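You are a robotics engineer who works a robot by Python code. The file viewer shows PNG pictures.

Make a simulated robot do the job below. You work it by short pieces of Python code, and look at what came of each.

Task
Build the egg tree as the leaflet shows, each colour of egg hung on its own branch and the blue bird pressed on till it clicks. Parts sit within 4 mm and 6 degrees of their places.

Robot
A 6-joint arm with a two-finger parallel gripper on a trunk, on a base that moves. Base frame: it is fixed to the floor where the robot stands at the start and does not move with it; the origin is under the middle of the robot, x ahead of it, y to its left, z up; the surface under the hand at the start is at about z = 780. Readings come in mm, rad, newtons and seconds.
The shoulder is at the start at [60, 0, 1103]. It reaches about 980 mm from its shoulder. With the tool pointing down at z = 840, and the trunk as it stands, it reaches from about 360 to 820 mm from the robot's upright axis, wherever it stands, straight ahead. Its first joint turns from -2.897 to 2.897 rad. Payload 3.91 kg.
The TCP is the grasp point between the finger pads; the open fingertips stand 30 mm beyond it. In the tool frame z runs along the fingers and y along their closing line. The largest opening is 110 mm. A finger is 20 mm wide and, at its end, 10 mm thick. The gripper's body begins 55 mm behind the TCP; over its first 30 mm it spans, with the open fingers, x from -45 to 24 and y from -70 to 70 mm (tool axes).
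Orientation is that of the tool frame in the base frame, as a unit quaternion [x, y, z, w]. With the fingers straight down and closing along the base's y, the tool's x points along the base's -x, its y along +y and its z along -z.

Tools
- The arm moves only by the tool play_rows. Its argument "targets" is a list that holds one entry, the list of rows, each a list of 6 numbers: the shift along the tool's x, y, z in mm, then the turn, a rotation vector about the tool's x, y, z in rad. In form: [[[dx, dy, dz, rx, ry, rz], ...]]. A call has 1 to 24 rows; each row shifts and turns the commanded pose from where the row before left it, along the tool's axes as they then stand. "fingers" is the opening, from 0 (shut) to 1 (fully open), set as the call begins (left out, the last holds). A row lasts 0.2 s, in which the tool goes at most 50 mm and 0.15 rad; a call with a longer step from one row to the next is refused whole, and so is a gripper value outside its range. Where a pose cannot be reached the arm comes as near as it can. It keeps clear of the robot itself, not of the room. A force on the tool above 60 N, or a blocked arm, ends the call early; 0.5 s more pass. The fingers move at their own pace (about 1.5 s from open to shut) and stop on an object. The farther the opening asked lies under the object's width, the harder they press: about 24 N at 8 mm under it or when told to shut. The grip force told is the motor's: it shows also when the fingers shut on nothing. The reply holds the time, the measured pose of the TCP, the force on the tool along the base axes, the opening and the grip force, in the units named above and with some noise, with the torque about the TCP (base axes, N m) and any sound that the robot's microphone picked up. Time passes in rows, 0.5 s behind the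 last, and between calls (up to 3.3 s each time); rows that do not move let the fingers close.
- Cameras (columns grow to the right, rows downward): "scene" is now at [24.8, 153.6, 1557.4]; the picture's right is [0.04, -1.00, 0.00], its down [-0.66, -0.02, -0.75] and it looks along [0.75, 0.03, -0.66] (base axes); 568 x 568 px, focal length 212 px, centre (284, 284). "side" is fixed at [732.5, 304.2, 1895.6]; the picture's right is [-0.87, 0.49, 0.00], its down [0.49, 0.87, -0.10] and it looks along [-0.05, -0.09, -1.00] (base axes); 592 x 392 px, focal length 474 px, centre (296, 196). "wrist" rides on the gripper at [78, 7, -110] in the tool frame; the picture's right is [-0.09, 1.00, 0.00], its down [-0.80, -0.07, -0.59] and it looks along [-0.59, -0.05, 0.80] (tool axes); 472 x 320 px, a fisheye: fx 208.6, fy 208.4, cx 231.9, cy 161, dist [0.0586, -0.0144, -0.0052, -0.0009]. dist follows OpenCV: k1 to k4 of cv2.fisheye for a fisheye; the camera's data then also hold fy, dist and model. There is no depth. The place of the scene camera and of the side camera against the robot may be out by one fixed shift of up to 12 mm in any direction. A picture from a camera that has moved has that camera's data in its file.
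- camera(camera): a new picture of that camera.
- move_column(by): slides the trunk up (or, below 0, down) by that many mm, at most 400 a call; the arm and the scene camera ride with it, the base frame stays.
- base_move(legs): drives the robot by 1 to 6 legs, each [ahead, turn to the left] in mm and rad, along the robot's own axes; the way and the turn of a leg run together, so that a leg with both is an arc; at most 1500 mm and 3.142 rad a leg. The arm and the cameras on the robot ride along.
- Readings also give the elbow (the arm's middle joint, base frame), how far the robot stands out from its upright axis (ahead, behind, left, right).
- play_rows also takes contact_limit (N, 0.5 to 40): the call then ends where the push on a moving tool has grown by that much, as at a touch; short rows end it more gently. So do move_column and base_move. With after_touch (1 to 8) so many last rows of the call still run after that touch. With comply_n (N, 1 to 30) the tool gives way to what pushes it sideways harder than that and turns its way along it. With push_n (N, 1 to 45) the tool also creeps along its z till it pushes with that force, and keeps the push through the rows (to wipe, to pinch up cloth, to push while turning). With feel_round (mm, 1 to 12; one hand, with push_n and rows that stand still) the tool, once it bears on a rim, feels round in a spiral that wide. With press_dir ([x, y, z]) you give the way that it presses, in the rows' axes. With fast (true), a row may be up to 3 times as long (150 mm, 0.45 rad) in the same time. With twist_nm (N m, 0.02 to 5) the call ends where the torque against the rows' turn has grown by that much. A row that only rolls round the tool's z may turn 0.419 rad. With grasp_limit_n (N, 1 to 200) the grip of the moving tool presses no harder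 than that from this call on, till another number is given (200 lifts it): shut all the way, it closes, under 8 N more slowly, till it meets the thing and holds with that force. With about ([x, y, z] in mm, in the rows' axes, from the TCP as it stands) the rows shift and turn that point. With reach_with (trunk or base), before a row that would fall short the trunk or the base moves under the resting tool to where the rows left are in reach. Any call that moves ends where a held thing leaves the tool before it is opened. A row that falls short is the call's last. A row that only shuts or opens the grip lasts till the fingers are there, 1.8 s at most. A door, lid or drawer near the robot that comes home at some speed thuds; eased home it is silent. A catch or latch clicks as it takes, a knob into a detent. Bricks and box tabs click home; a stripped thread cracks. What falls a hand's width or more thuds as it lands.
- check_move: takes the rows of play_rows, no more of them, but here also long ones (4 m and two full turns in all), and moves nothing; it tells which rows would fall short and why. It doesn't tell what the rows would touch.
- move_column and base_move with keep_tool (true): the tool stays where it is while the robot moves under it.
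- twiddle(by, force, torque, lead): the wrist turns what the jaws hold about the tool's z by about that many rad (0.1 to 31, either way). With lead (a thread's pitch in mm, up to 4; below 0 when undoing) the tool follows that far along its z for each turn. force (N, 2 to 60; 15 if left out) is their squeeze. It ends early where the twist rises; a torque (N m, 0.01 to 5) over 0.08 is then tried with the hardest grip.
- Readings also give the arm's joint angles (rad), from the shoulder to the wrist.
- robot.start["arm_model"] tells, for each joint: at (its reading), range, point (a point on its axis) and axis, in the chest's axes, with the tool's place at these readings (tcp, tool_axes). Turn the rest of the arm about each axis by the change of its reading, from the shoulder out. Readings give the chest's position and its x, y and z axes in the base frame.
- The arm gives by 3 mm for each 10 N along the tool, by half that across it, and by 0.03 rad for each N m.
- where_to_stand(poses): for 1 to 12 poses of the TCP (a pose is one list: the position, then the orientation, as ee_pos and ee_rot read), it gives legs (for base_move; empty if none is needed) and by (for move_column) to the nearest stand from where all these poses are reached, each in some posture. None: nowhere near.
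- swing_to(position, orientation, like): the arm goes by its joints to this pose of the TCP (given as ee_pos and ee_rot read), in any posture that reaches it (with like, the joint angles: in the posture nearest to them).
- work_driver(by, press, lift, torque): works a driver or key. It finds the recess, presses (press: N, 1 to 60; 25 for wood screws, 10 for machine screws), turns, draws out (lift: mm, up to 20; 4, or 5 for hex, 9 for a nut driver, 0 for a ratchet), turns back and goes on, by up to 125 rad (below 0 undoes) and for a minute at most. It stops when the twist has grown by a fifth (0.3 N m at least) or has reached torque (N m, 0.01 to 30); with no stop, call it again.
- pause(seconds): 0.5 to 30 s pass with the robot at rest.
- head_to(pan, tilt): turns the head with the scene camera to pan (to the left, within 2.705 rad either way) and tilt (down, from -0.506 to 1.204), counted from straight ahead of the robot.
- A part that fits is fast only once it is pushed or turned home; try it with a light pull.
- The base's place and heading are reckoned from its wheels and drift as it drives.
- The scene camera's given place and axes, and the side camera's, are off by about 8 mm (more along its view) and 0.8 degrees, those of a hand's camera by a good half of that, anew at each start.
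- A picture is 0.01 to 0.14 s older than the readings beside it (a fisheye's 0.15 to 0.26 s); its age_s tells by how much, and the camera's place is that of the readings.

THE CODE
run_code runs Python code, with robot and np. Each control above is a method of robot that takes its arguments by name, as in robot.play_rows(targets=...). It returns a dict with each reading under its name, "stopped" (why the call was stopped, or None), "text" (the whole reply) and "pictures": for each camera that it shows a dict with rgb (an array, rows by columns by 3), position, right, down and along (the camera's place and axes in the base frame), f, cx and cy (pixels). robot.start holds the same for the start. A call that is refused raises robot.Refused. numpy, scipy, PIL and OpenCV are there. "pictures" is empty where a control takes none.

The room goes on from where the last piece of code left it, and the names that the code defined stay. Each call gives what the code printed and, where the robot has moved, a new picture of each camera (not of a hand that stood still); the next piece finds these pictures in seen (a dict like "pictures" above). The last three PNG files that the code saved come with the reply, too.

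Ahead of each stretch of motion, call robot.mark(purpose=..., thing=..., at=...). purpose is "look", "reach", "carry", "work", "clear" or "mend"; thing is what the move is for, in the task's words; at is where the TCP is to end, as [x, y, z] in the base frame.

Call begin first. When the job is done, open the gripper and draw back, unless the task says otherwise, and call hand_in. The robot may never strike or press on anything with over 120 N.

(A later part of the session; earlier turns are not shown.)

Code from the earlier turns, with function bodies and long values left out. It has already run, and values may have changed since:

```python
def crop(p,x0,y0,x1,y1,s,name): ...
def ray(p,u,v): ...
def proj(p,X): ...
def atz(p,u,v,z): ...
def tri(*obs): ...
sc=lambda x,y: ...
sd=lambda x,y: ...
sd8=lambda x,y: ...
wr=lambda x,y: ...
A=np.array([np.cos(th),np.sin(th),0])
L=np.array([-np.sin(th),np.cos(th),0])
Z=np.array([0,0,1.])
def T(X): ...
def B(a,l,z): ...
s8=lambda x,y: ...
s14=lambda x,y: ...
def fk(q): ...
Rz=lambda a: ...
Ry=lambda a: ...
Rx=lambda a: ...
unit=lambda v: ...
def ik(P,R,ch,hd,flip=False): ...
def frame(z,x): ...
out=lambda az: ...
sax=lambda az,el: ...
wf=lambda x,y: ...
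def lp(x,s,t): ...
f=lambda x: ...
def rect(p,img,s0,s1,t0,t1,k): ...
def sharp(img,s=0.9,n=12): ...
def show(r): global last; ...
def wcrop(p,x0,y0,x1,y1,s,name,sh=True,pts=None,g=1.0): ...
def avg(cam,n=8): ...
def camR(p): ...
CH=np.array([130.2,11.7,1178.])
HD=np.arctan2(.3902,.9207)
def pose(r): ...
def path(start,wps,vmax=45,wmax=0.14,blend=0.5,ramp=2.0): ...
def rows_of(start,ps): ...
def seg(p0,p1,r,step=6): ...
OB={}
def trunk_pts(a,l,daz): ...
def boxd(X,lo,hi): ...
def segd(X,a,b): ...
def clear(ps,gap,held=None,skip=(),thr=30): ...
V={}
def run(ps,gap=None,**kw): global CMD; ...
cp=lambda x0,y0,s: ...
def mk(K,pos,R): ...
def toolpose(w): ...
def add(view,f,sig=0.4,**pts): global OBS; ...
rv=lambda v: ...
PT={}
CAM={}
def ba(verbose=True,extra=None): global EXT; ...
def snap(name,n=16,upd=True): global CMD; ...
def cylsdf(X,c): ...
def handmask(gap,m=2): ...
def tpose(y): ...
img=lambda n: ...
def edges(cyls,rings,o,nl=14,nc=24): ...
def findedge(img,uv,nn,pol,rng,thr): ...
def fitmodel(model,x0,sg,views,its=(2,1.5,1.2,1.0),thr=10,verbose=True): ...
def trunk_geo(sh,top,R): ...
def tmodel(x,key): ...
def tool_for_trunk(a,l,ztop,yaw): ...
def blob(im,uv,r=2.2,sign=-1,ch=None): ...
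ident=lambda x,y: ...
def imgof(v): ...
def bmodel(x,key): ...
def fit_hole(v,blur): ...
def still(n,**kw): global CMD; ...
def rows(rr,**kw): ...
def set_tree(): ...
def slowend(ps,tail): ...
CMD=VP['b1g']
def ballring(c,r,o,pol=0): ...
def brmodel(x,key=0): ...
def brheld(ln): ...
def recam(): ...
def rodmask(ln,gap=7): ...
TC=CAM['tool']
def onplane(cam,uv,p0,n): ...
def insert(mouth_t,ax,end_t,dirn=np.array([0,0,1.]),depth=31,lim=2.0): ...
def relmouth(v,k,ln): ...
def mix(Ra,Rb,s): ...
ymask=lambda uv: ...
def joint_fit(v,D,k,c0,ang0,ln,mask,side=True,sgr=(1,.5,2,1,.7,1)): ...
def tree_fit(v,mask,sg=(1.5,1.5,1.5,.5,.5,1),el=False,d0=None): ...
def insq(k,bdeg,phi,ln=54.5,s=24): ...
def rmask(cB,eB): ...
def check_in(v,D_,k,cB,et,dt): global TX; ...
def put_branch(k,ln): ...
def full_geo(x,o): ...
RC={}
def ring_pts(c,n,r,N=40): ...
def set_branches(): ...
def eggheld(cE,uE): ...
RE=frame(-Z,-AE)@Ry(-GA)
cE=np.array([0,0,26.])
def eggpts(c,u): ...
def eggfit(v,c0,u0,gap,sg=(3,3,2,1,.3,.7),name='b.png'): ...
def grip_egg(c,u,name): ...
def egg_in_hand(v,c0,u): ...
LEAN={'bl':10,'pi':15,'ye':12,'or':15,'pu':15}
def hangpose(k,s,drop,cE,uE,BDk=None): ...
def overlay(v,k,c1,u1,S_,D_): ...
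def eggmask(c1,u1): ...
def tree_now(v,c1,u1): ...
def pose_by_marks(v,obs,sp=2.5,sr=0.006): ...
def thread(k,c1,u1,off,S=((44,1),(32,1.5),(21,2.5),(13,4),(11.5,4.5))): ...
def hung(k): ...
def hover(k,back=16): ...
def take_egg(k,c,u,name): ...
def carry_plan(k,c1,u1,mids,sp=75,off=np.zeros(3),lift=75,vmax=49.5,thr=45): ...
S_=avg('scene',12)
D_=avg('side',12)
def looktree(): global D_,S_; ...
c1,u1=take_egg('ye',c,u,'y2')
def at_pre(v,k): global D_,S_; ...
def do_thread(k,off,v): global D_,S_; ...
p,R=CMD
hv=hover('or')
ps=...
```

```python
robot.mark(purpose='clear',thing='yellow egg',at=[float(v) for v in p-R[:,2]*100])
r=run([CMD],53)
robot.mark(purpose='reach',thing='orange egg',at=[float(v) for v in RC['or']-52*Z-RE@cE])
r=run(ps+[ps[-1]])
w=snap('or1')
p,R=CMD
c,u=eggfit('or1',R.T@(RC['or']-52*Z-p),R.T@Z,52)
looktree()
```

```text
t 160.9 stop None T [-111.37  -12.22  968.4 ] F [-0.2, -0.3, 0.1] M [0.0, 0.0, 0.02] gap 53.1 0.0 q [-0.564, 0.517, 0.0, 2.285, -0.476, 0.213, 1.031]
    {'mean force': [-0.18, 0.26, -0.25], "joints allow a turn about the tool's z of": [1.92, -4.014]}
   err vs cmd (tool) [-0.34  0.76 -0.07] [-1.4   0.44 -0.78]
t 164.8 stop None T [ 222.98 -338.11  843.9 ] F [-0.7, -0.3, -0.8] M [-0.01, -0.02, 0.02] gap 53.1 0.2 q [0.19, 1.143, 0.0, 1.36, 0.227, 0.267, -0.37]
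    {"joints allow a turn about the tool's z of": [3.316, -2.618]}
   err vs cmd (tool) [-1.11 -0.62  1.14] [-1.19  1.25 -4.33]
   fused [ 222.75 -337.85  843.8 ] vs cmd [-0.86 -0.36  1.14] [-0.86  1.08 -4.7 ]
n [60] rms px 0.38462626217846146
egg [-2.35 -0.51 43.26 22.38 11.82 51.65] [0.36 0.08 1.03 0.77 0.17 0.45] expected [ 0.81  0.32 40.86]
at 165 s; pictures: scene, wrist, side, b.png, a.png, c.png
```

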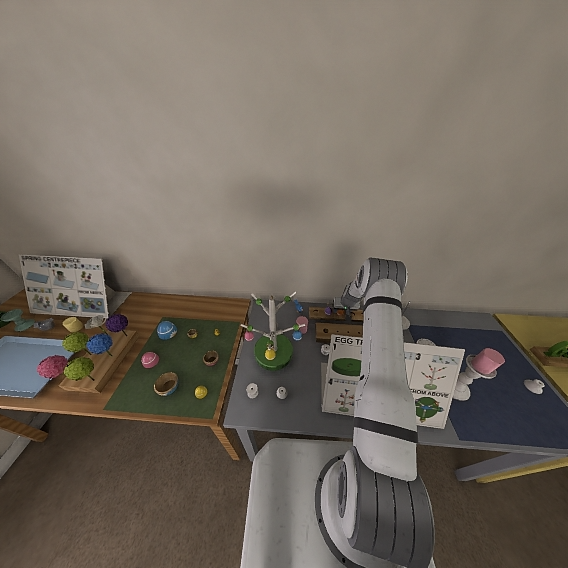

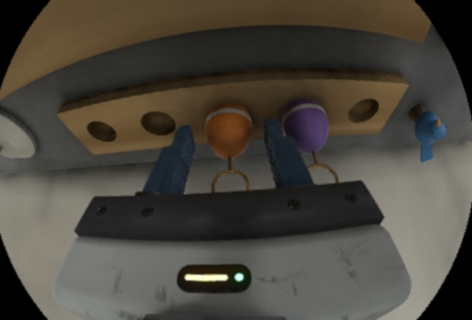

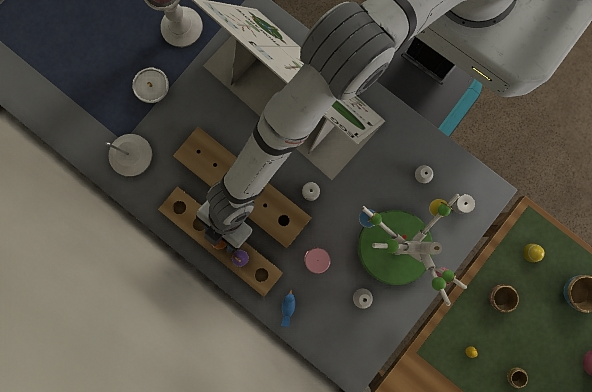

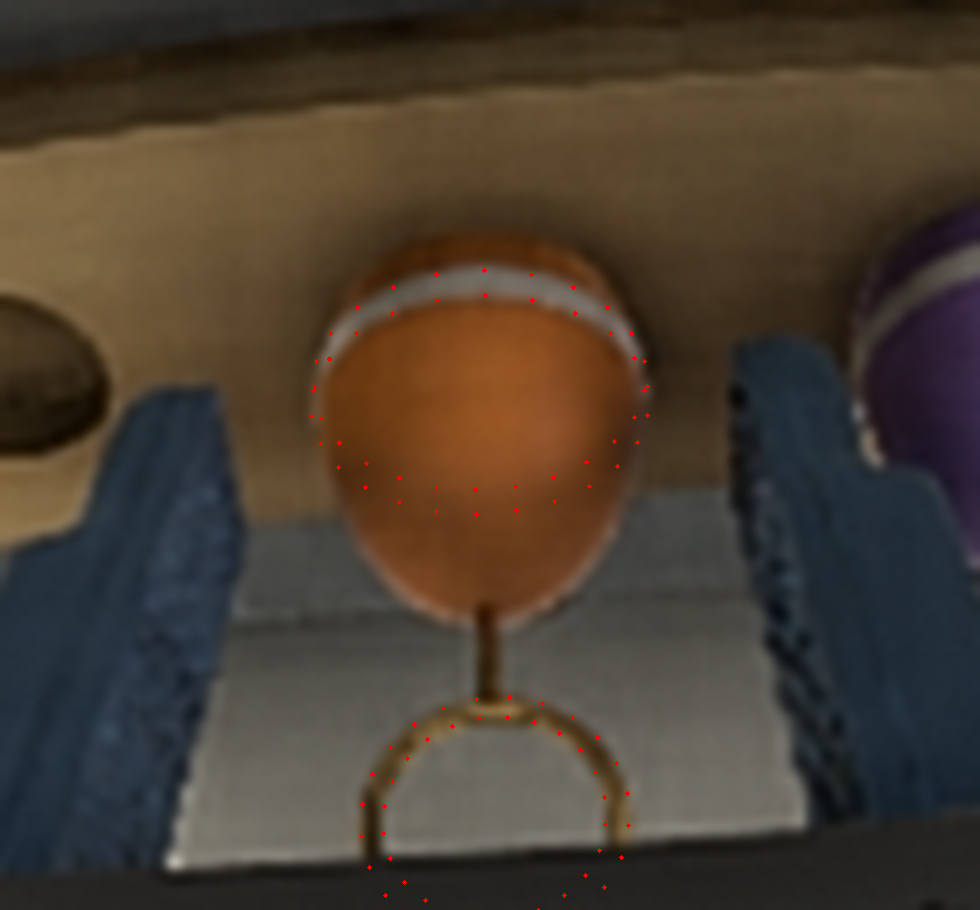

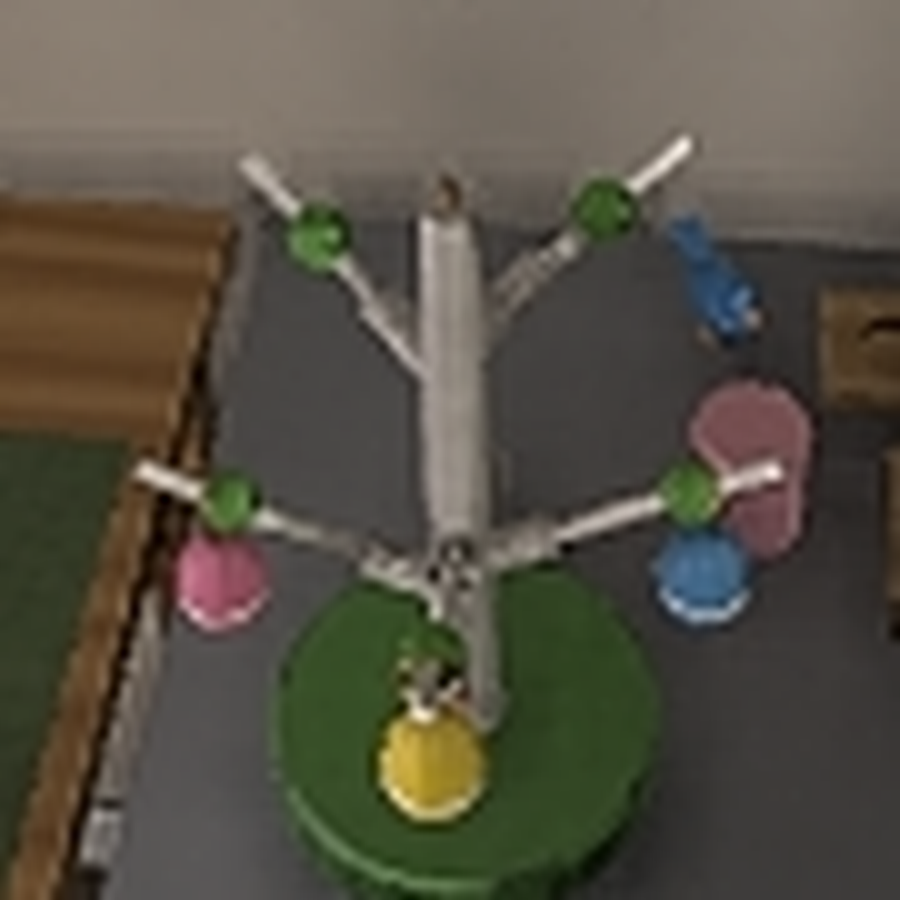

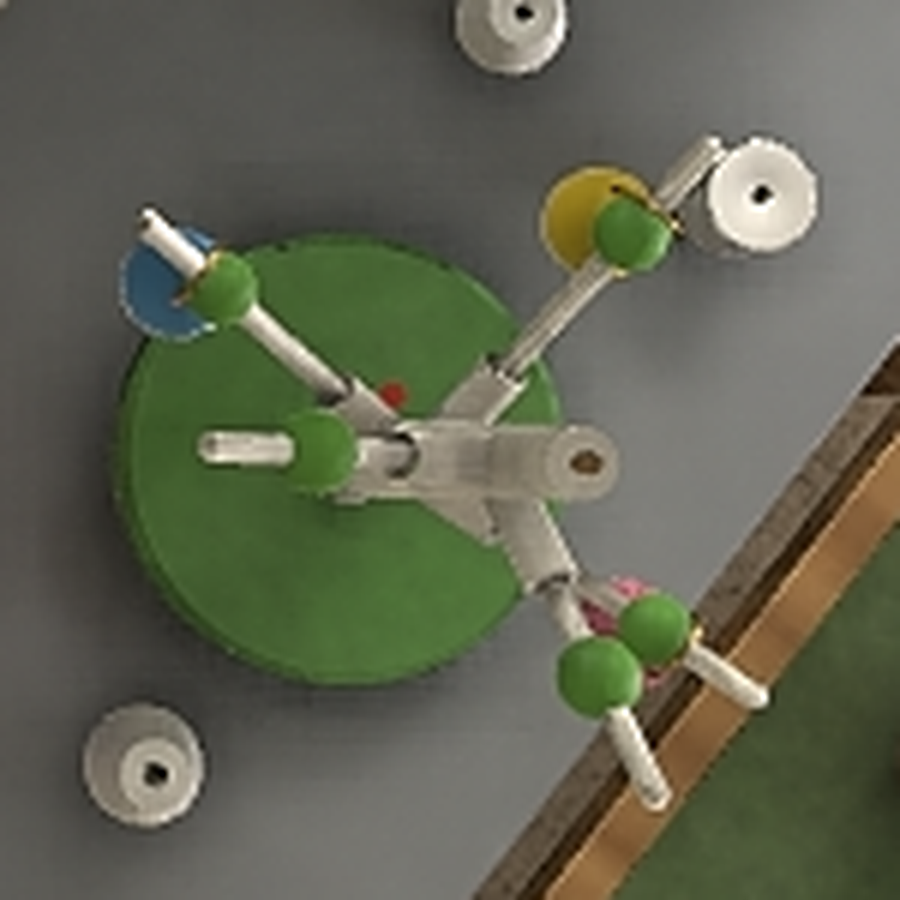

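```python
los=unit(c-TC['position']); c=c-los*1.2
c1,u1=take_egg('or',c,u,'or2')
offk=-1.5*A+2*L+.5*Z
LEAN['or']=12
ps=carry_plan('or',c1,u1,[(B(175,-240,1030),.5)],sp=85,off=offk)
for q in ps: print(T(q[0]).round(),np.round(ik(q[0],q[1],CH,HD)[0],2))
clear(thread('or',c1,u1,offk),38,eggheld(c1,u1),thr=30)
```

```text
t 166.1 stop None T [ 229.   -337.12  829.2 ] F [0.1, -0.9, 0.4] M [-0.02, 0.0, -0.01] gap 44.8 0.2 q [0.187, 1.183, 0.0, 1.316, 0.208, 0.269, -0.339]
    {"joints allow a turn about the tool's z of": [3.316, -2.618]}
   err vs cmd (tool) [ 1.48  1.28 -0.32] [ 3.54  0.56 10.01]
t 167.1 stop None T [ 229.24 -337.32  828.9 ] F [0.0, 0.4, 0.6] M [-0.03, -0.01, 0.01] gap 35.9 10.2 q [0.187, 1.185, 0.0, 1.312, 0.211, 0.271, -0.346]
    {'mean force': [-0.08, -0.41, 0.46], "joints allow a turn about the tool's z of": [3.316, -2.618]}
   err vs cmd (tool) [1.36 1.08 0.05] [2.35 0.4  3.86]
   fused [ 228.95 -336.78  829.33] vs cmd [ 1.48  1.62 -0.46] [ 1.97 -0.13  4.15]
band -0.0 ring -0.6
[-1.48  0.   26.47] [-1.74  0.   26.32] [-0.37 -0.   -0.93]
rows 20 near: {('table', 'finger'): (29, 0), ('table', 'held'): (19, 0), ('epu', 'finger'): (13, 0), ('epu', 'body'): (29, 0), ('epu', 'held'): (24, 0), ('rack', 'finger'): (14, 0), ('rack', 'held'): (3, 0), ('Bor', 'held'): (10, 19), ('Bor', 'finger'): (24, 19), ('Bor', 'body'): (40, 19)}
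  joint margin [2.68 0.9  0.95 2.46 0.95 0.81] max step [0.03 0.07 0.04 0.07 0.06 0.18] min q5 0.28
[ 229. -337.  841.] [ 0.19  1.16  1.33  0.21  0.28 -0.34]
[ 229. -336.  873.] [ 0.19  1.1   1.36  0.19  0.31 -0.33]
[ 226. -331.  906.] [ 0.18  1.03  1.4   0.22  0.35 -0.41]
[ 220. -320.  926.] [ 0.18  0.98  1.43  0.29  0.38 -0.59]
[ 213. -308.  942.] [ 0.17  0.95  1.46  0.35  0.42 -0.77]
[ 206. -295.  958.] [ 0.17  0.91  1.48  0.38  0.47 -0.93]
[ 199. -283.  974.] [ 0.16  0.88  1.49  0.4   0.53 -1.07]
[ 192. -271.  990.] [ 0.15  0.85  1.5   0.4   0.59 -1.19]
[ 185. -258. 1006.] [ 0.14  0.82  1.5   0.4   0.65 -1.31]
[ 178. -246. 1022.] [ 0.12  0.79  1.5   0.39  0.71 -1.41]
[ 169. -233. 1034.] [ 0.11  0.77  1.5   0.38  0.77 -1.52]
[ 158. -220. 1044.] [ 0.09  0.75  1.51  0.36  0.81 -1.62]
[ 147. -207. 1053.] [ 0.07  0.72  1.52  0.34  0.86 -1.72]
[ 136. -193. 1062.] [ 0.04  0.7   1.53  0.32  0.9  -1.82]
[ 125. -180. 1071.] [ 0.02  0.69  1.53  0.3   0.95 -1.91]
[ 114. -167. 1080.] [-0.01  0.67  1.54  0.27  0.99 -2.  ]
[ 103. -154. 1089.] [-0.04  0.65  1.54  0.24  1.03 -2.09]
[  91. -138. 1094.] [-0.07  0.63  1.56  0.22  1.05 -2.16]
[  79. -122. 1090.] [-0.1   0.62  1.59  0.21  1.04 -2.19]
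[  74. -115. 1085.] [-0.12  0.62  1.62  0.22  1.02 -2.18]
rows 5 near: {('Bor', 'finger'): (14, 4), ('Bor', 'held'): (1, 4), ('Bor', 'body'): (8, 4), ('trunk', 'held'): (25, 4)}
  joint margin [2.69 1.44 0.87 2.62 1.01 0.83] max step [0.02 0.   0.02 0.01 0.02 0.01] min q5 0.93
at 167 s; pictures: scene, wrist, side, b.png
```

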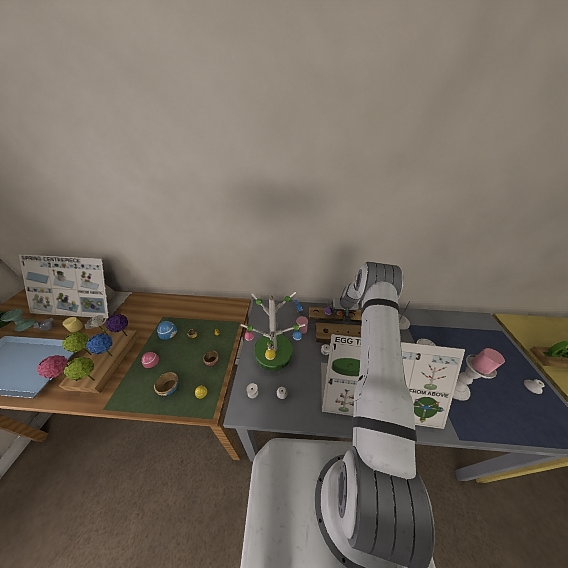

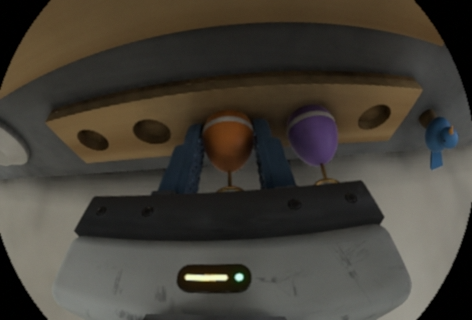

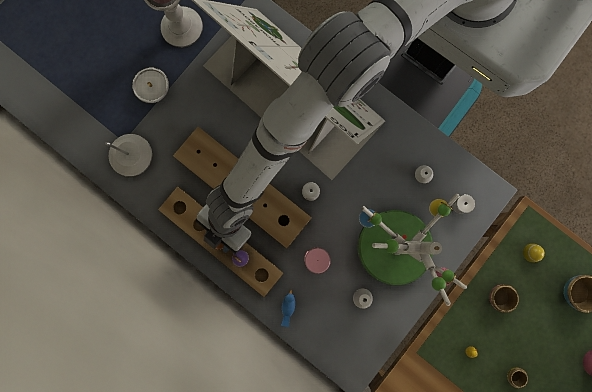

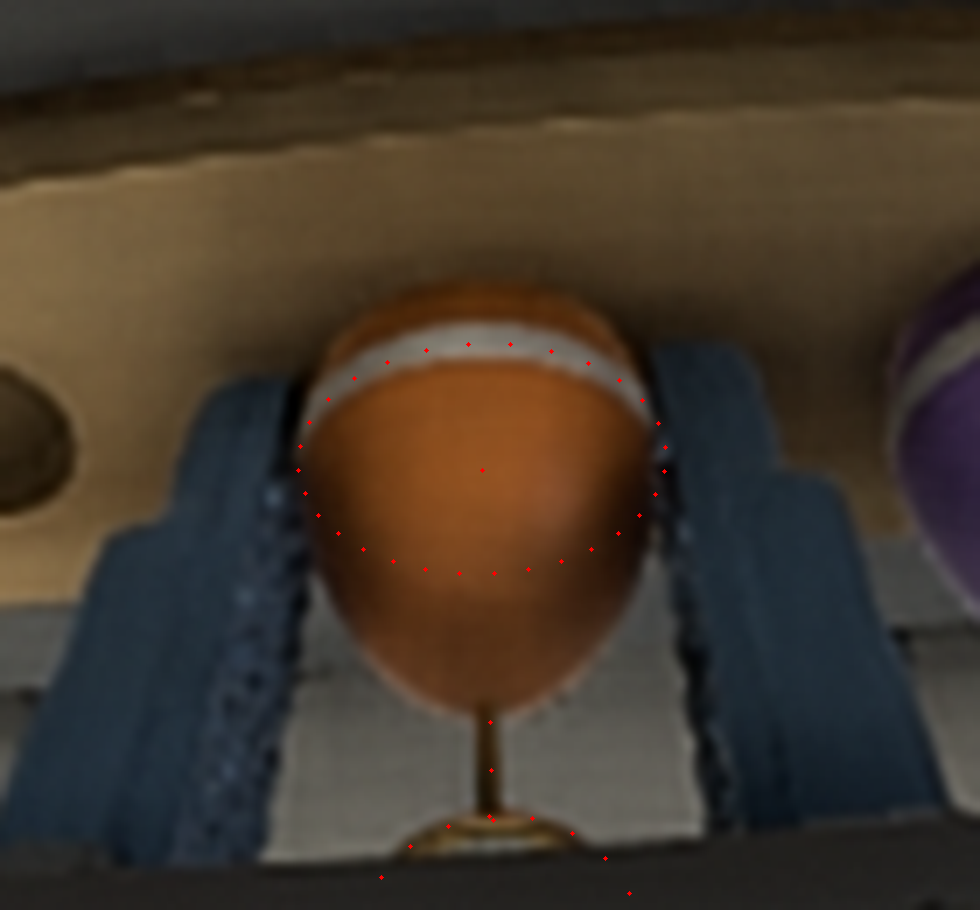

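```python
robot.mark(purpose='carry',thing='orange egg',at=[float(v) for v in hangpose('or',11.5,4.5,c1,u1)[0]])
r=run(ps+[ps[-1]])
at_pre('or3','or')
```

```text
t 171.7 stop None T [  74.24 -114.76 1085.6 ] F [-0.3, 0.5, -0.3] M [0.01, 0.01, 0.0] gap 35.9 9.9 q [-0.117, 0.616, 0.0, 1.611, 0.22, 1.023, -2.185]
    {"joints allow a turn about the tool's z of": [5.061, -0.698]}
   err vs cmd (tool) [-0.   -0.5  -0.76] [ 1.22 -1.74 -1.71]
   fused [  73.95 -114.82 1086.02] vs cmd [-0.2  -0.23 -1.14] [ 1.9  -2.26 -2.32]
{'v1': array([1010.,  481.]), 'v2': array([884., 601.]), 'v3': array([424., 309.]), 'v4': array([963., -31.]), 'dot': array([745., 421.]), 'cand': array([554.,  48.]), 'rhole': array([ 773., -176.])}
band 0.5 ring -0.3
[-1.66  0.   26.37]
at 172 s; pictures: scene, wrist, side, a.png, c.png, b.png
```

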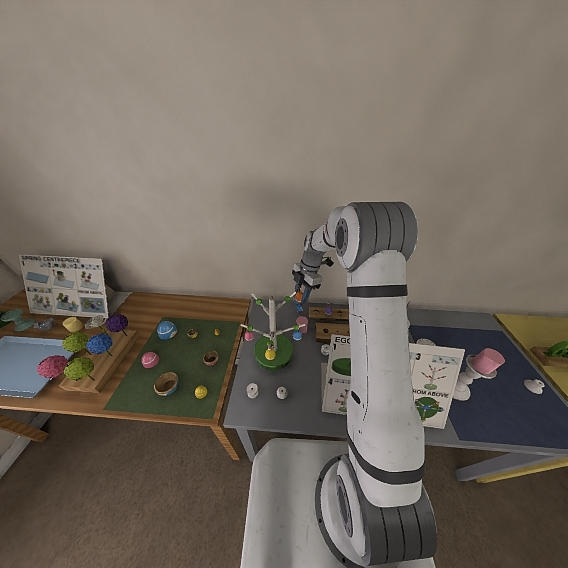

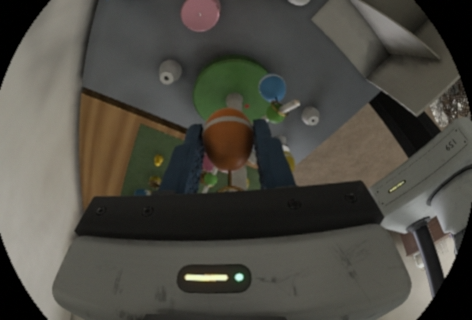

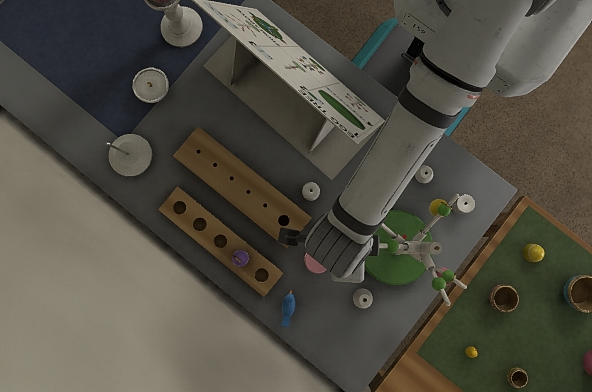

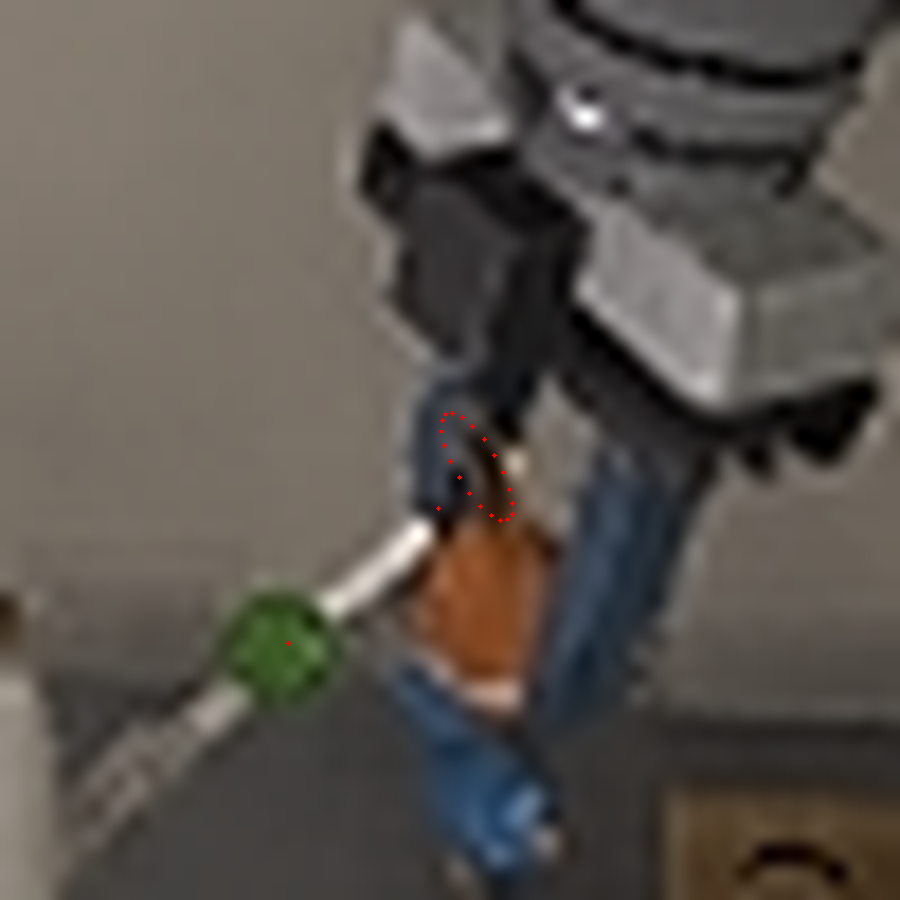

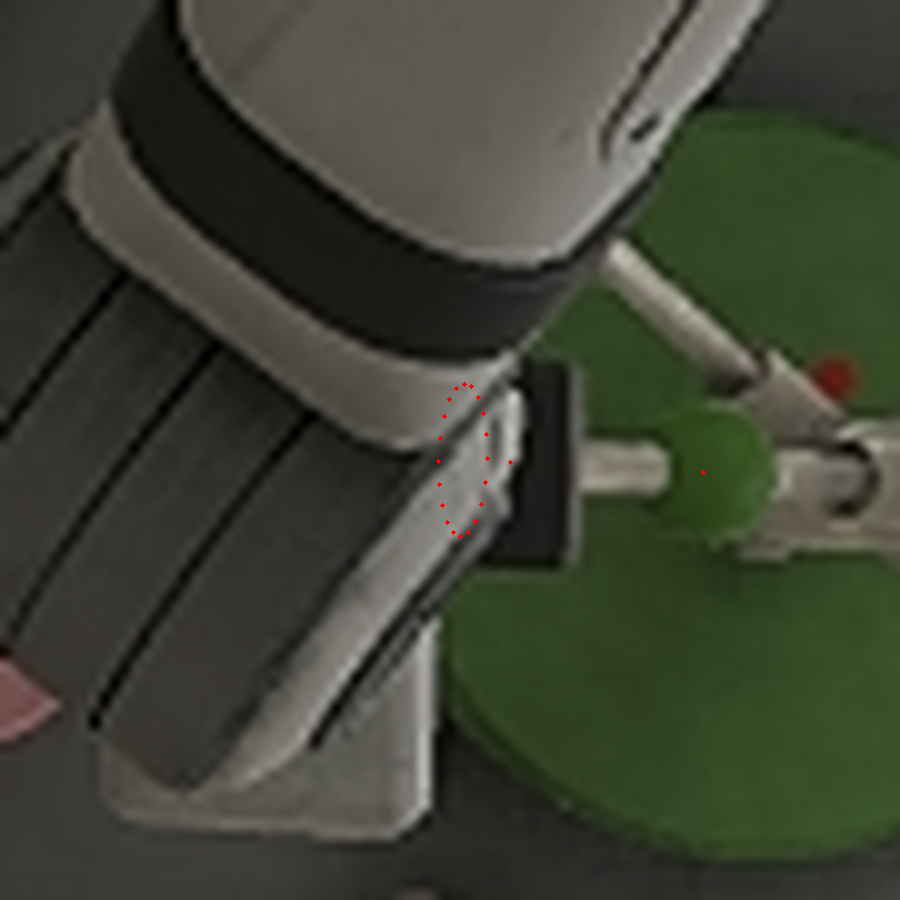

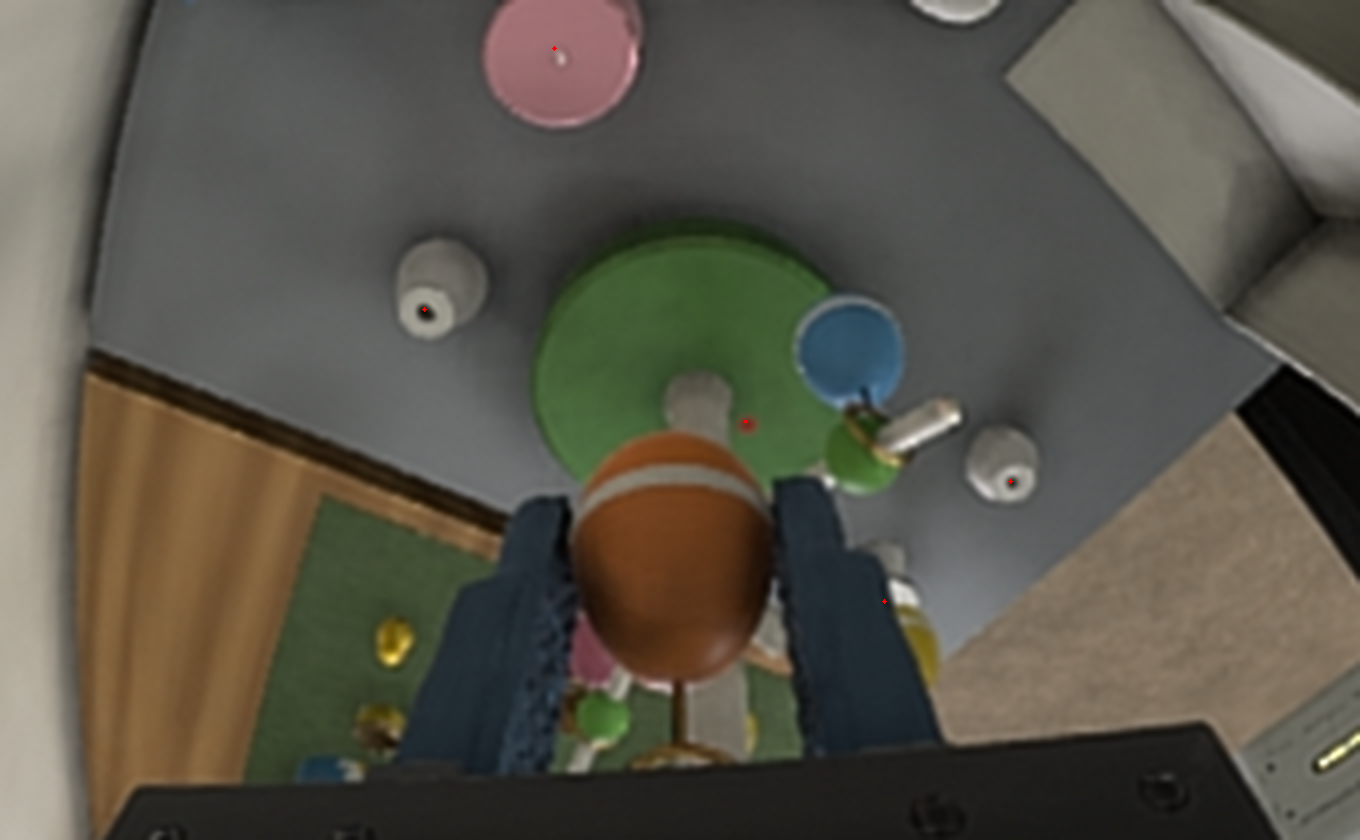

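```python
do_thread('or',-1.2*A+1.8*L-.5*Z,'or4')
p,R=CMD; hv=hover('pu'); OB['hor']=hung('or')
ps=path(CMD,[(p-R[:,2]*45+R[:,0]*75,R),(B(175,-225,1020),mix(R,RE,.55)),(hv[0]-RE[:,2]*80,RE),hv],vmax=49.5,wmax=.148,ramp=2)
clear(ps,54,thr=40)
for q in ps: print(T(q[0]).round(),end=' ')
```

```text
rows 5 near: {('Bor', 'finger'): (15, 4), ('Bor', 'held'): (1, 4), ('Bor', 'body'): (7, 4), ('trunk', 'held'): (25, 4)}
  joint margin [2.69 1.44 0.87 2.62 1.01 0.83] max step [0.02 0.   0.02 0.01 0.02 0.01] min q5 0.93
t 174.2 stop None T [  53.27  -86.76 1059.  ] F [-0.4, 0.7, -0.2] M [0.02, 0.0, -0.03] gap 35.9 10.2 q [-0.173, 0.618, 0.0, 1.695, 0.241, 0.93, -2.157]
    {"joints allow a turn about the tool's z of": [5.061, -0.873]}
   err vs cmd (tool) [2.04 0.46 0.21] [ 1.42 -1.69  0.2 ]
   fused [  52.52  -85.78 1059.41] vs cmd [0.75 0.5  0.07] [ 2.19 -2.5  -0.15]
band 0.5 ring -0.2
[-1.61  0.   26.39]
rows 21 near: {('Bor', 'finger'): (22, 0), ('Bor', 'body'): (13, 0), ('hor', 'finger'): (9, 0), ('hor', 'body'): (28, 0), ('epu', 'finger'): (11, 20), ('rack', 'finger'): (18, 20), ('table', 'finger'): (33, 20), ('epu', 'body'): (36, 20)}
  joint margin [2.71 0.93 0.89 2.45 0.96 0.8 ] max step [0.05 0.08 0.08 0.1  0.07 0.22] min q5 0.23
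[  59.  -95. 1063.] [  78. -121. 1074.] [  98. -149. 1082.] [ 110. -163. 1079.] [ 119. -171. 1071.] [ 128. -180. 1063.] [ 137. -188. 1055.] [ 146. -197. 1047.] [ 154. -205. 1039.] [ 163. -214. 1031.] [ 171. -222. 1022.] [ 176. -230. 1010.] [ 179. -237.  996.] [ 182. -244.  981.] [ 184. -251.  967.] [ 187. -259.  952.] [ 189. -266.  937.] [ 194. -272.  919.] [ 206. -275.  886.] [ 218. -276.  855.] [ 223. -276.  845.]
at 174 s; pictures: scene, wrist, side, a.png, c.png, b.png
```

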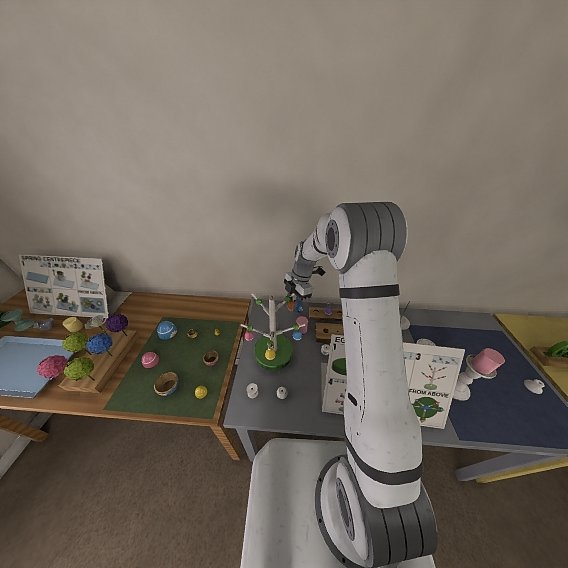

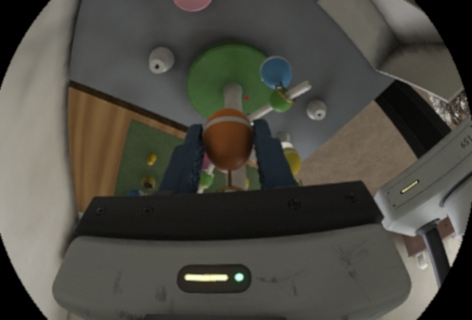

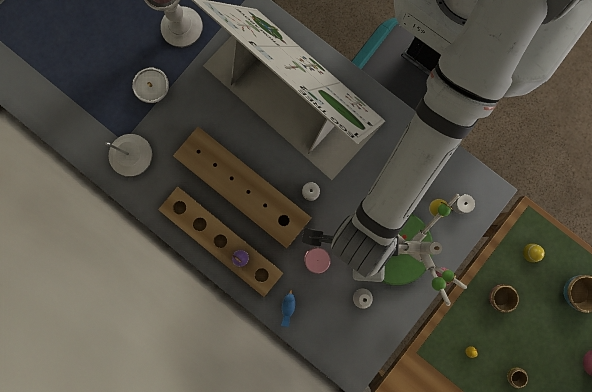

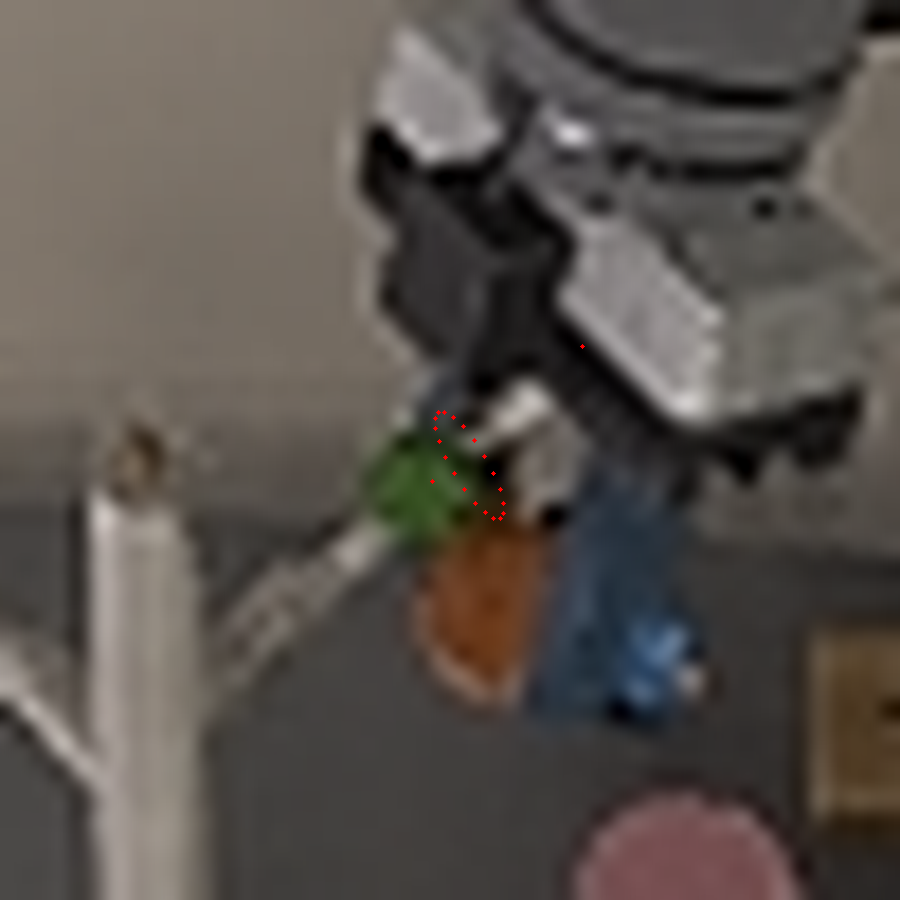

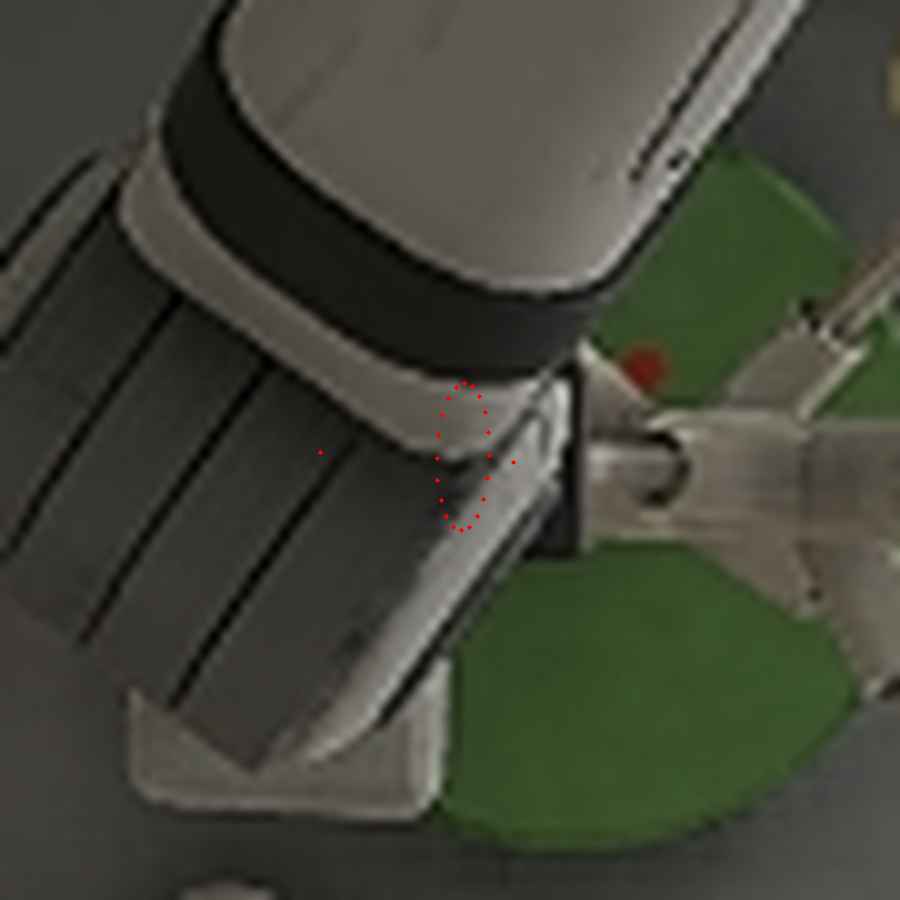

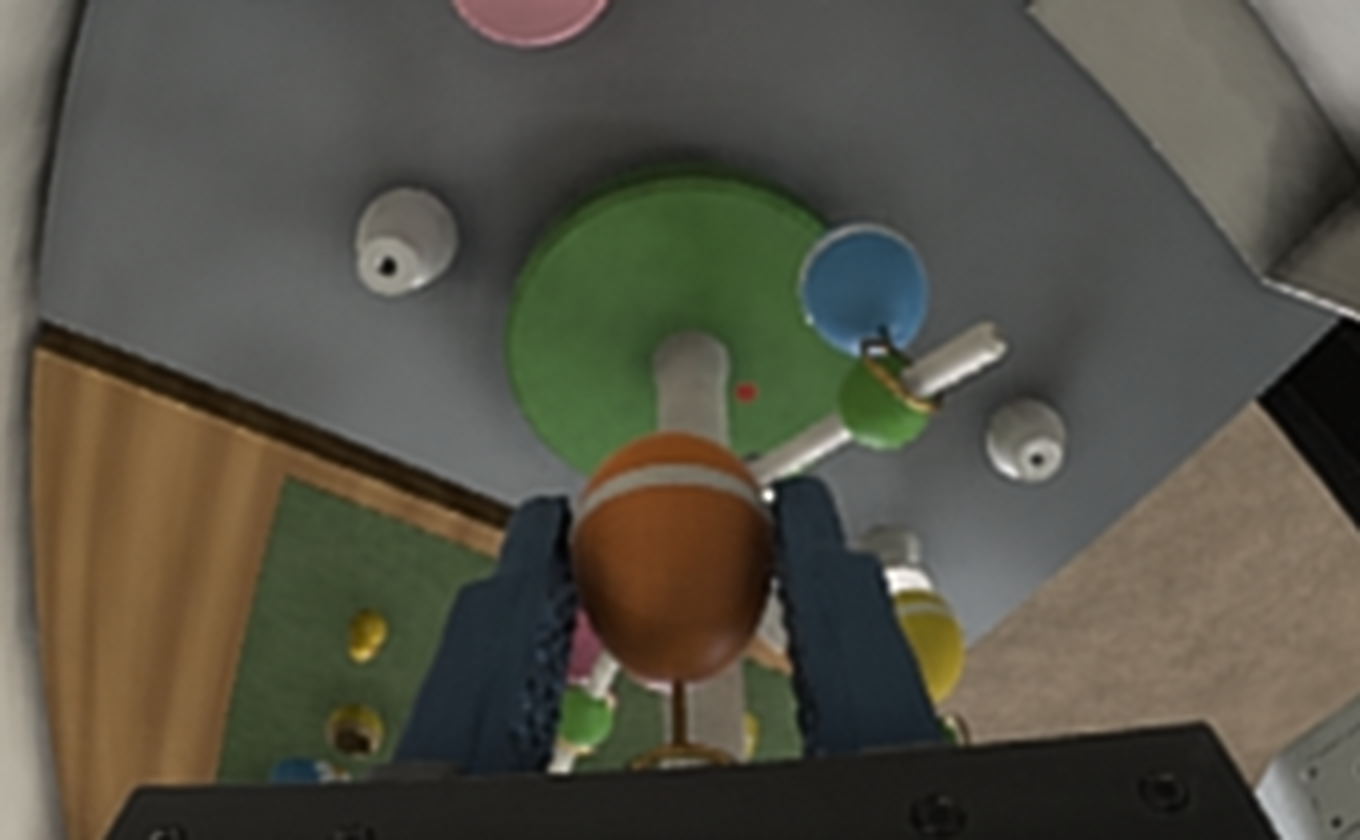

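```python
robot.mark(purpose='clear',thing='orange egg',at=[float(v) for v in p-R[:,2]*45+R[:,0]*75])
r=run([CMD],53)
robot.mark(purpose='reach',thing='purple egg',at=[float(v) for v in RC['pu']-52*Z-RE@cE])
r=run(ps+[ps[-1]])
w=snap('pu1')
p,R=CMD
c,u=eggfit('pu1',R.T@(RC['pu']-52*Z-p),R.T@Z,52)
looktree()
```

```text
t 174.8 stop None T [  53.44  -86.61 1058.7 ] F [0.3, 0.6, -0.3] M [0.01, -0.01, 0.01] gap 53.1 0.1 q [-0.173, 0.62, 0.0, 1.693, 0.241, 0.93, -2.157]
    {'mean force': [0.24, -0.07, 0.01], "joints allow a turn about the tool's z of": [5.061, -0.873]}
   err vs cmd (tool) [ 1.33 -0.26  0.44] [-0.77  0.81  0.35]
t 179.8 stop None T [ 222.23 -277.22  844.5 ] F [0.1, -0.7, -0.3] M [0.0, 0.01, 0.01] gap 53.1 0.2 q [0.093, 1.129, 0.0, 1.4, 0.07, 0.229, -0.127]
    {"joints allow a turn about the tool's z of": [3.142, -2.793]}
   err vs cmd (tool) [ 0.37 -1.54 -0.1 ] [ 6.07 -1.67 -1.73]
   fused [ 222.16 -276.94  844.11] vs cmd [ 0.58 -1.26  0.24] [ 6.27 -2.13 -2.75]
n [59] rms px 0.32836816805955515
egg [-2.46  2.47 41.34 22.37 11.92 51.96] [0.3  0.06 0.87 0.73 0.17 0.38] expected [-0.5   1.52 41.76]
at 180 s; pictures: scene, wrist, side, b.png, a.png, c.png
```

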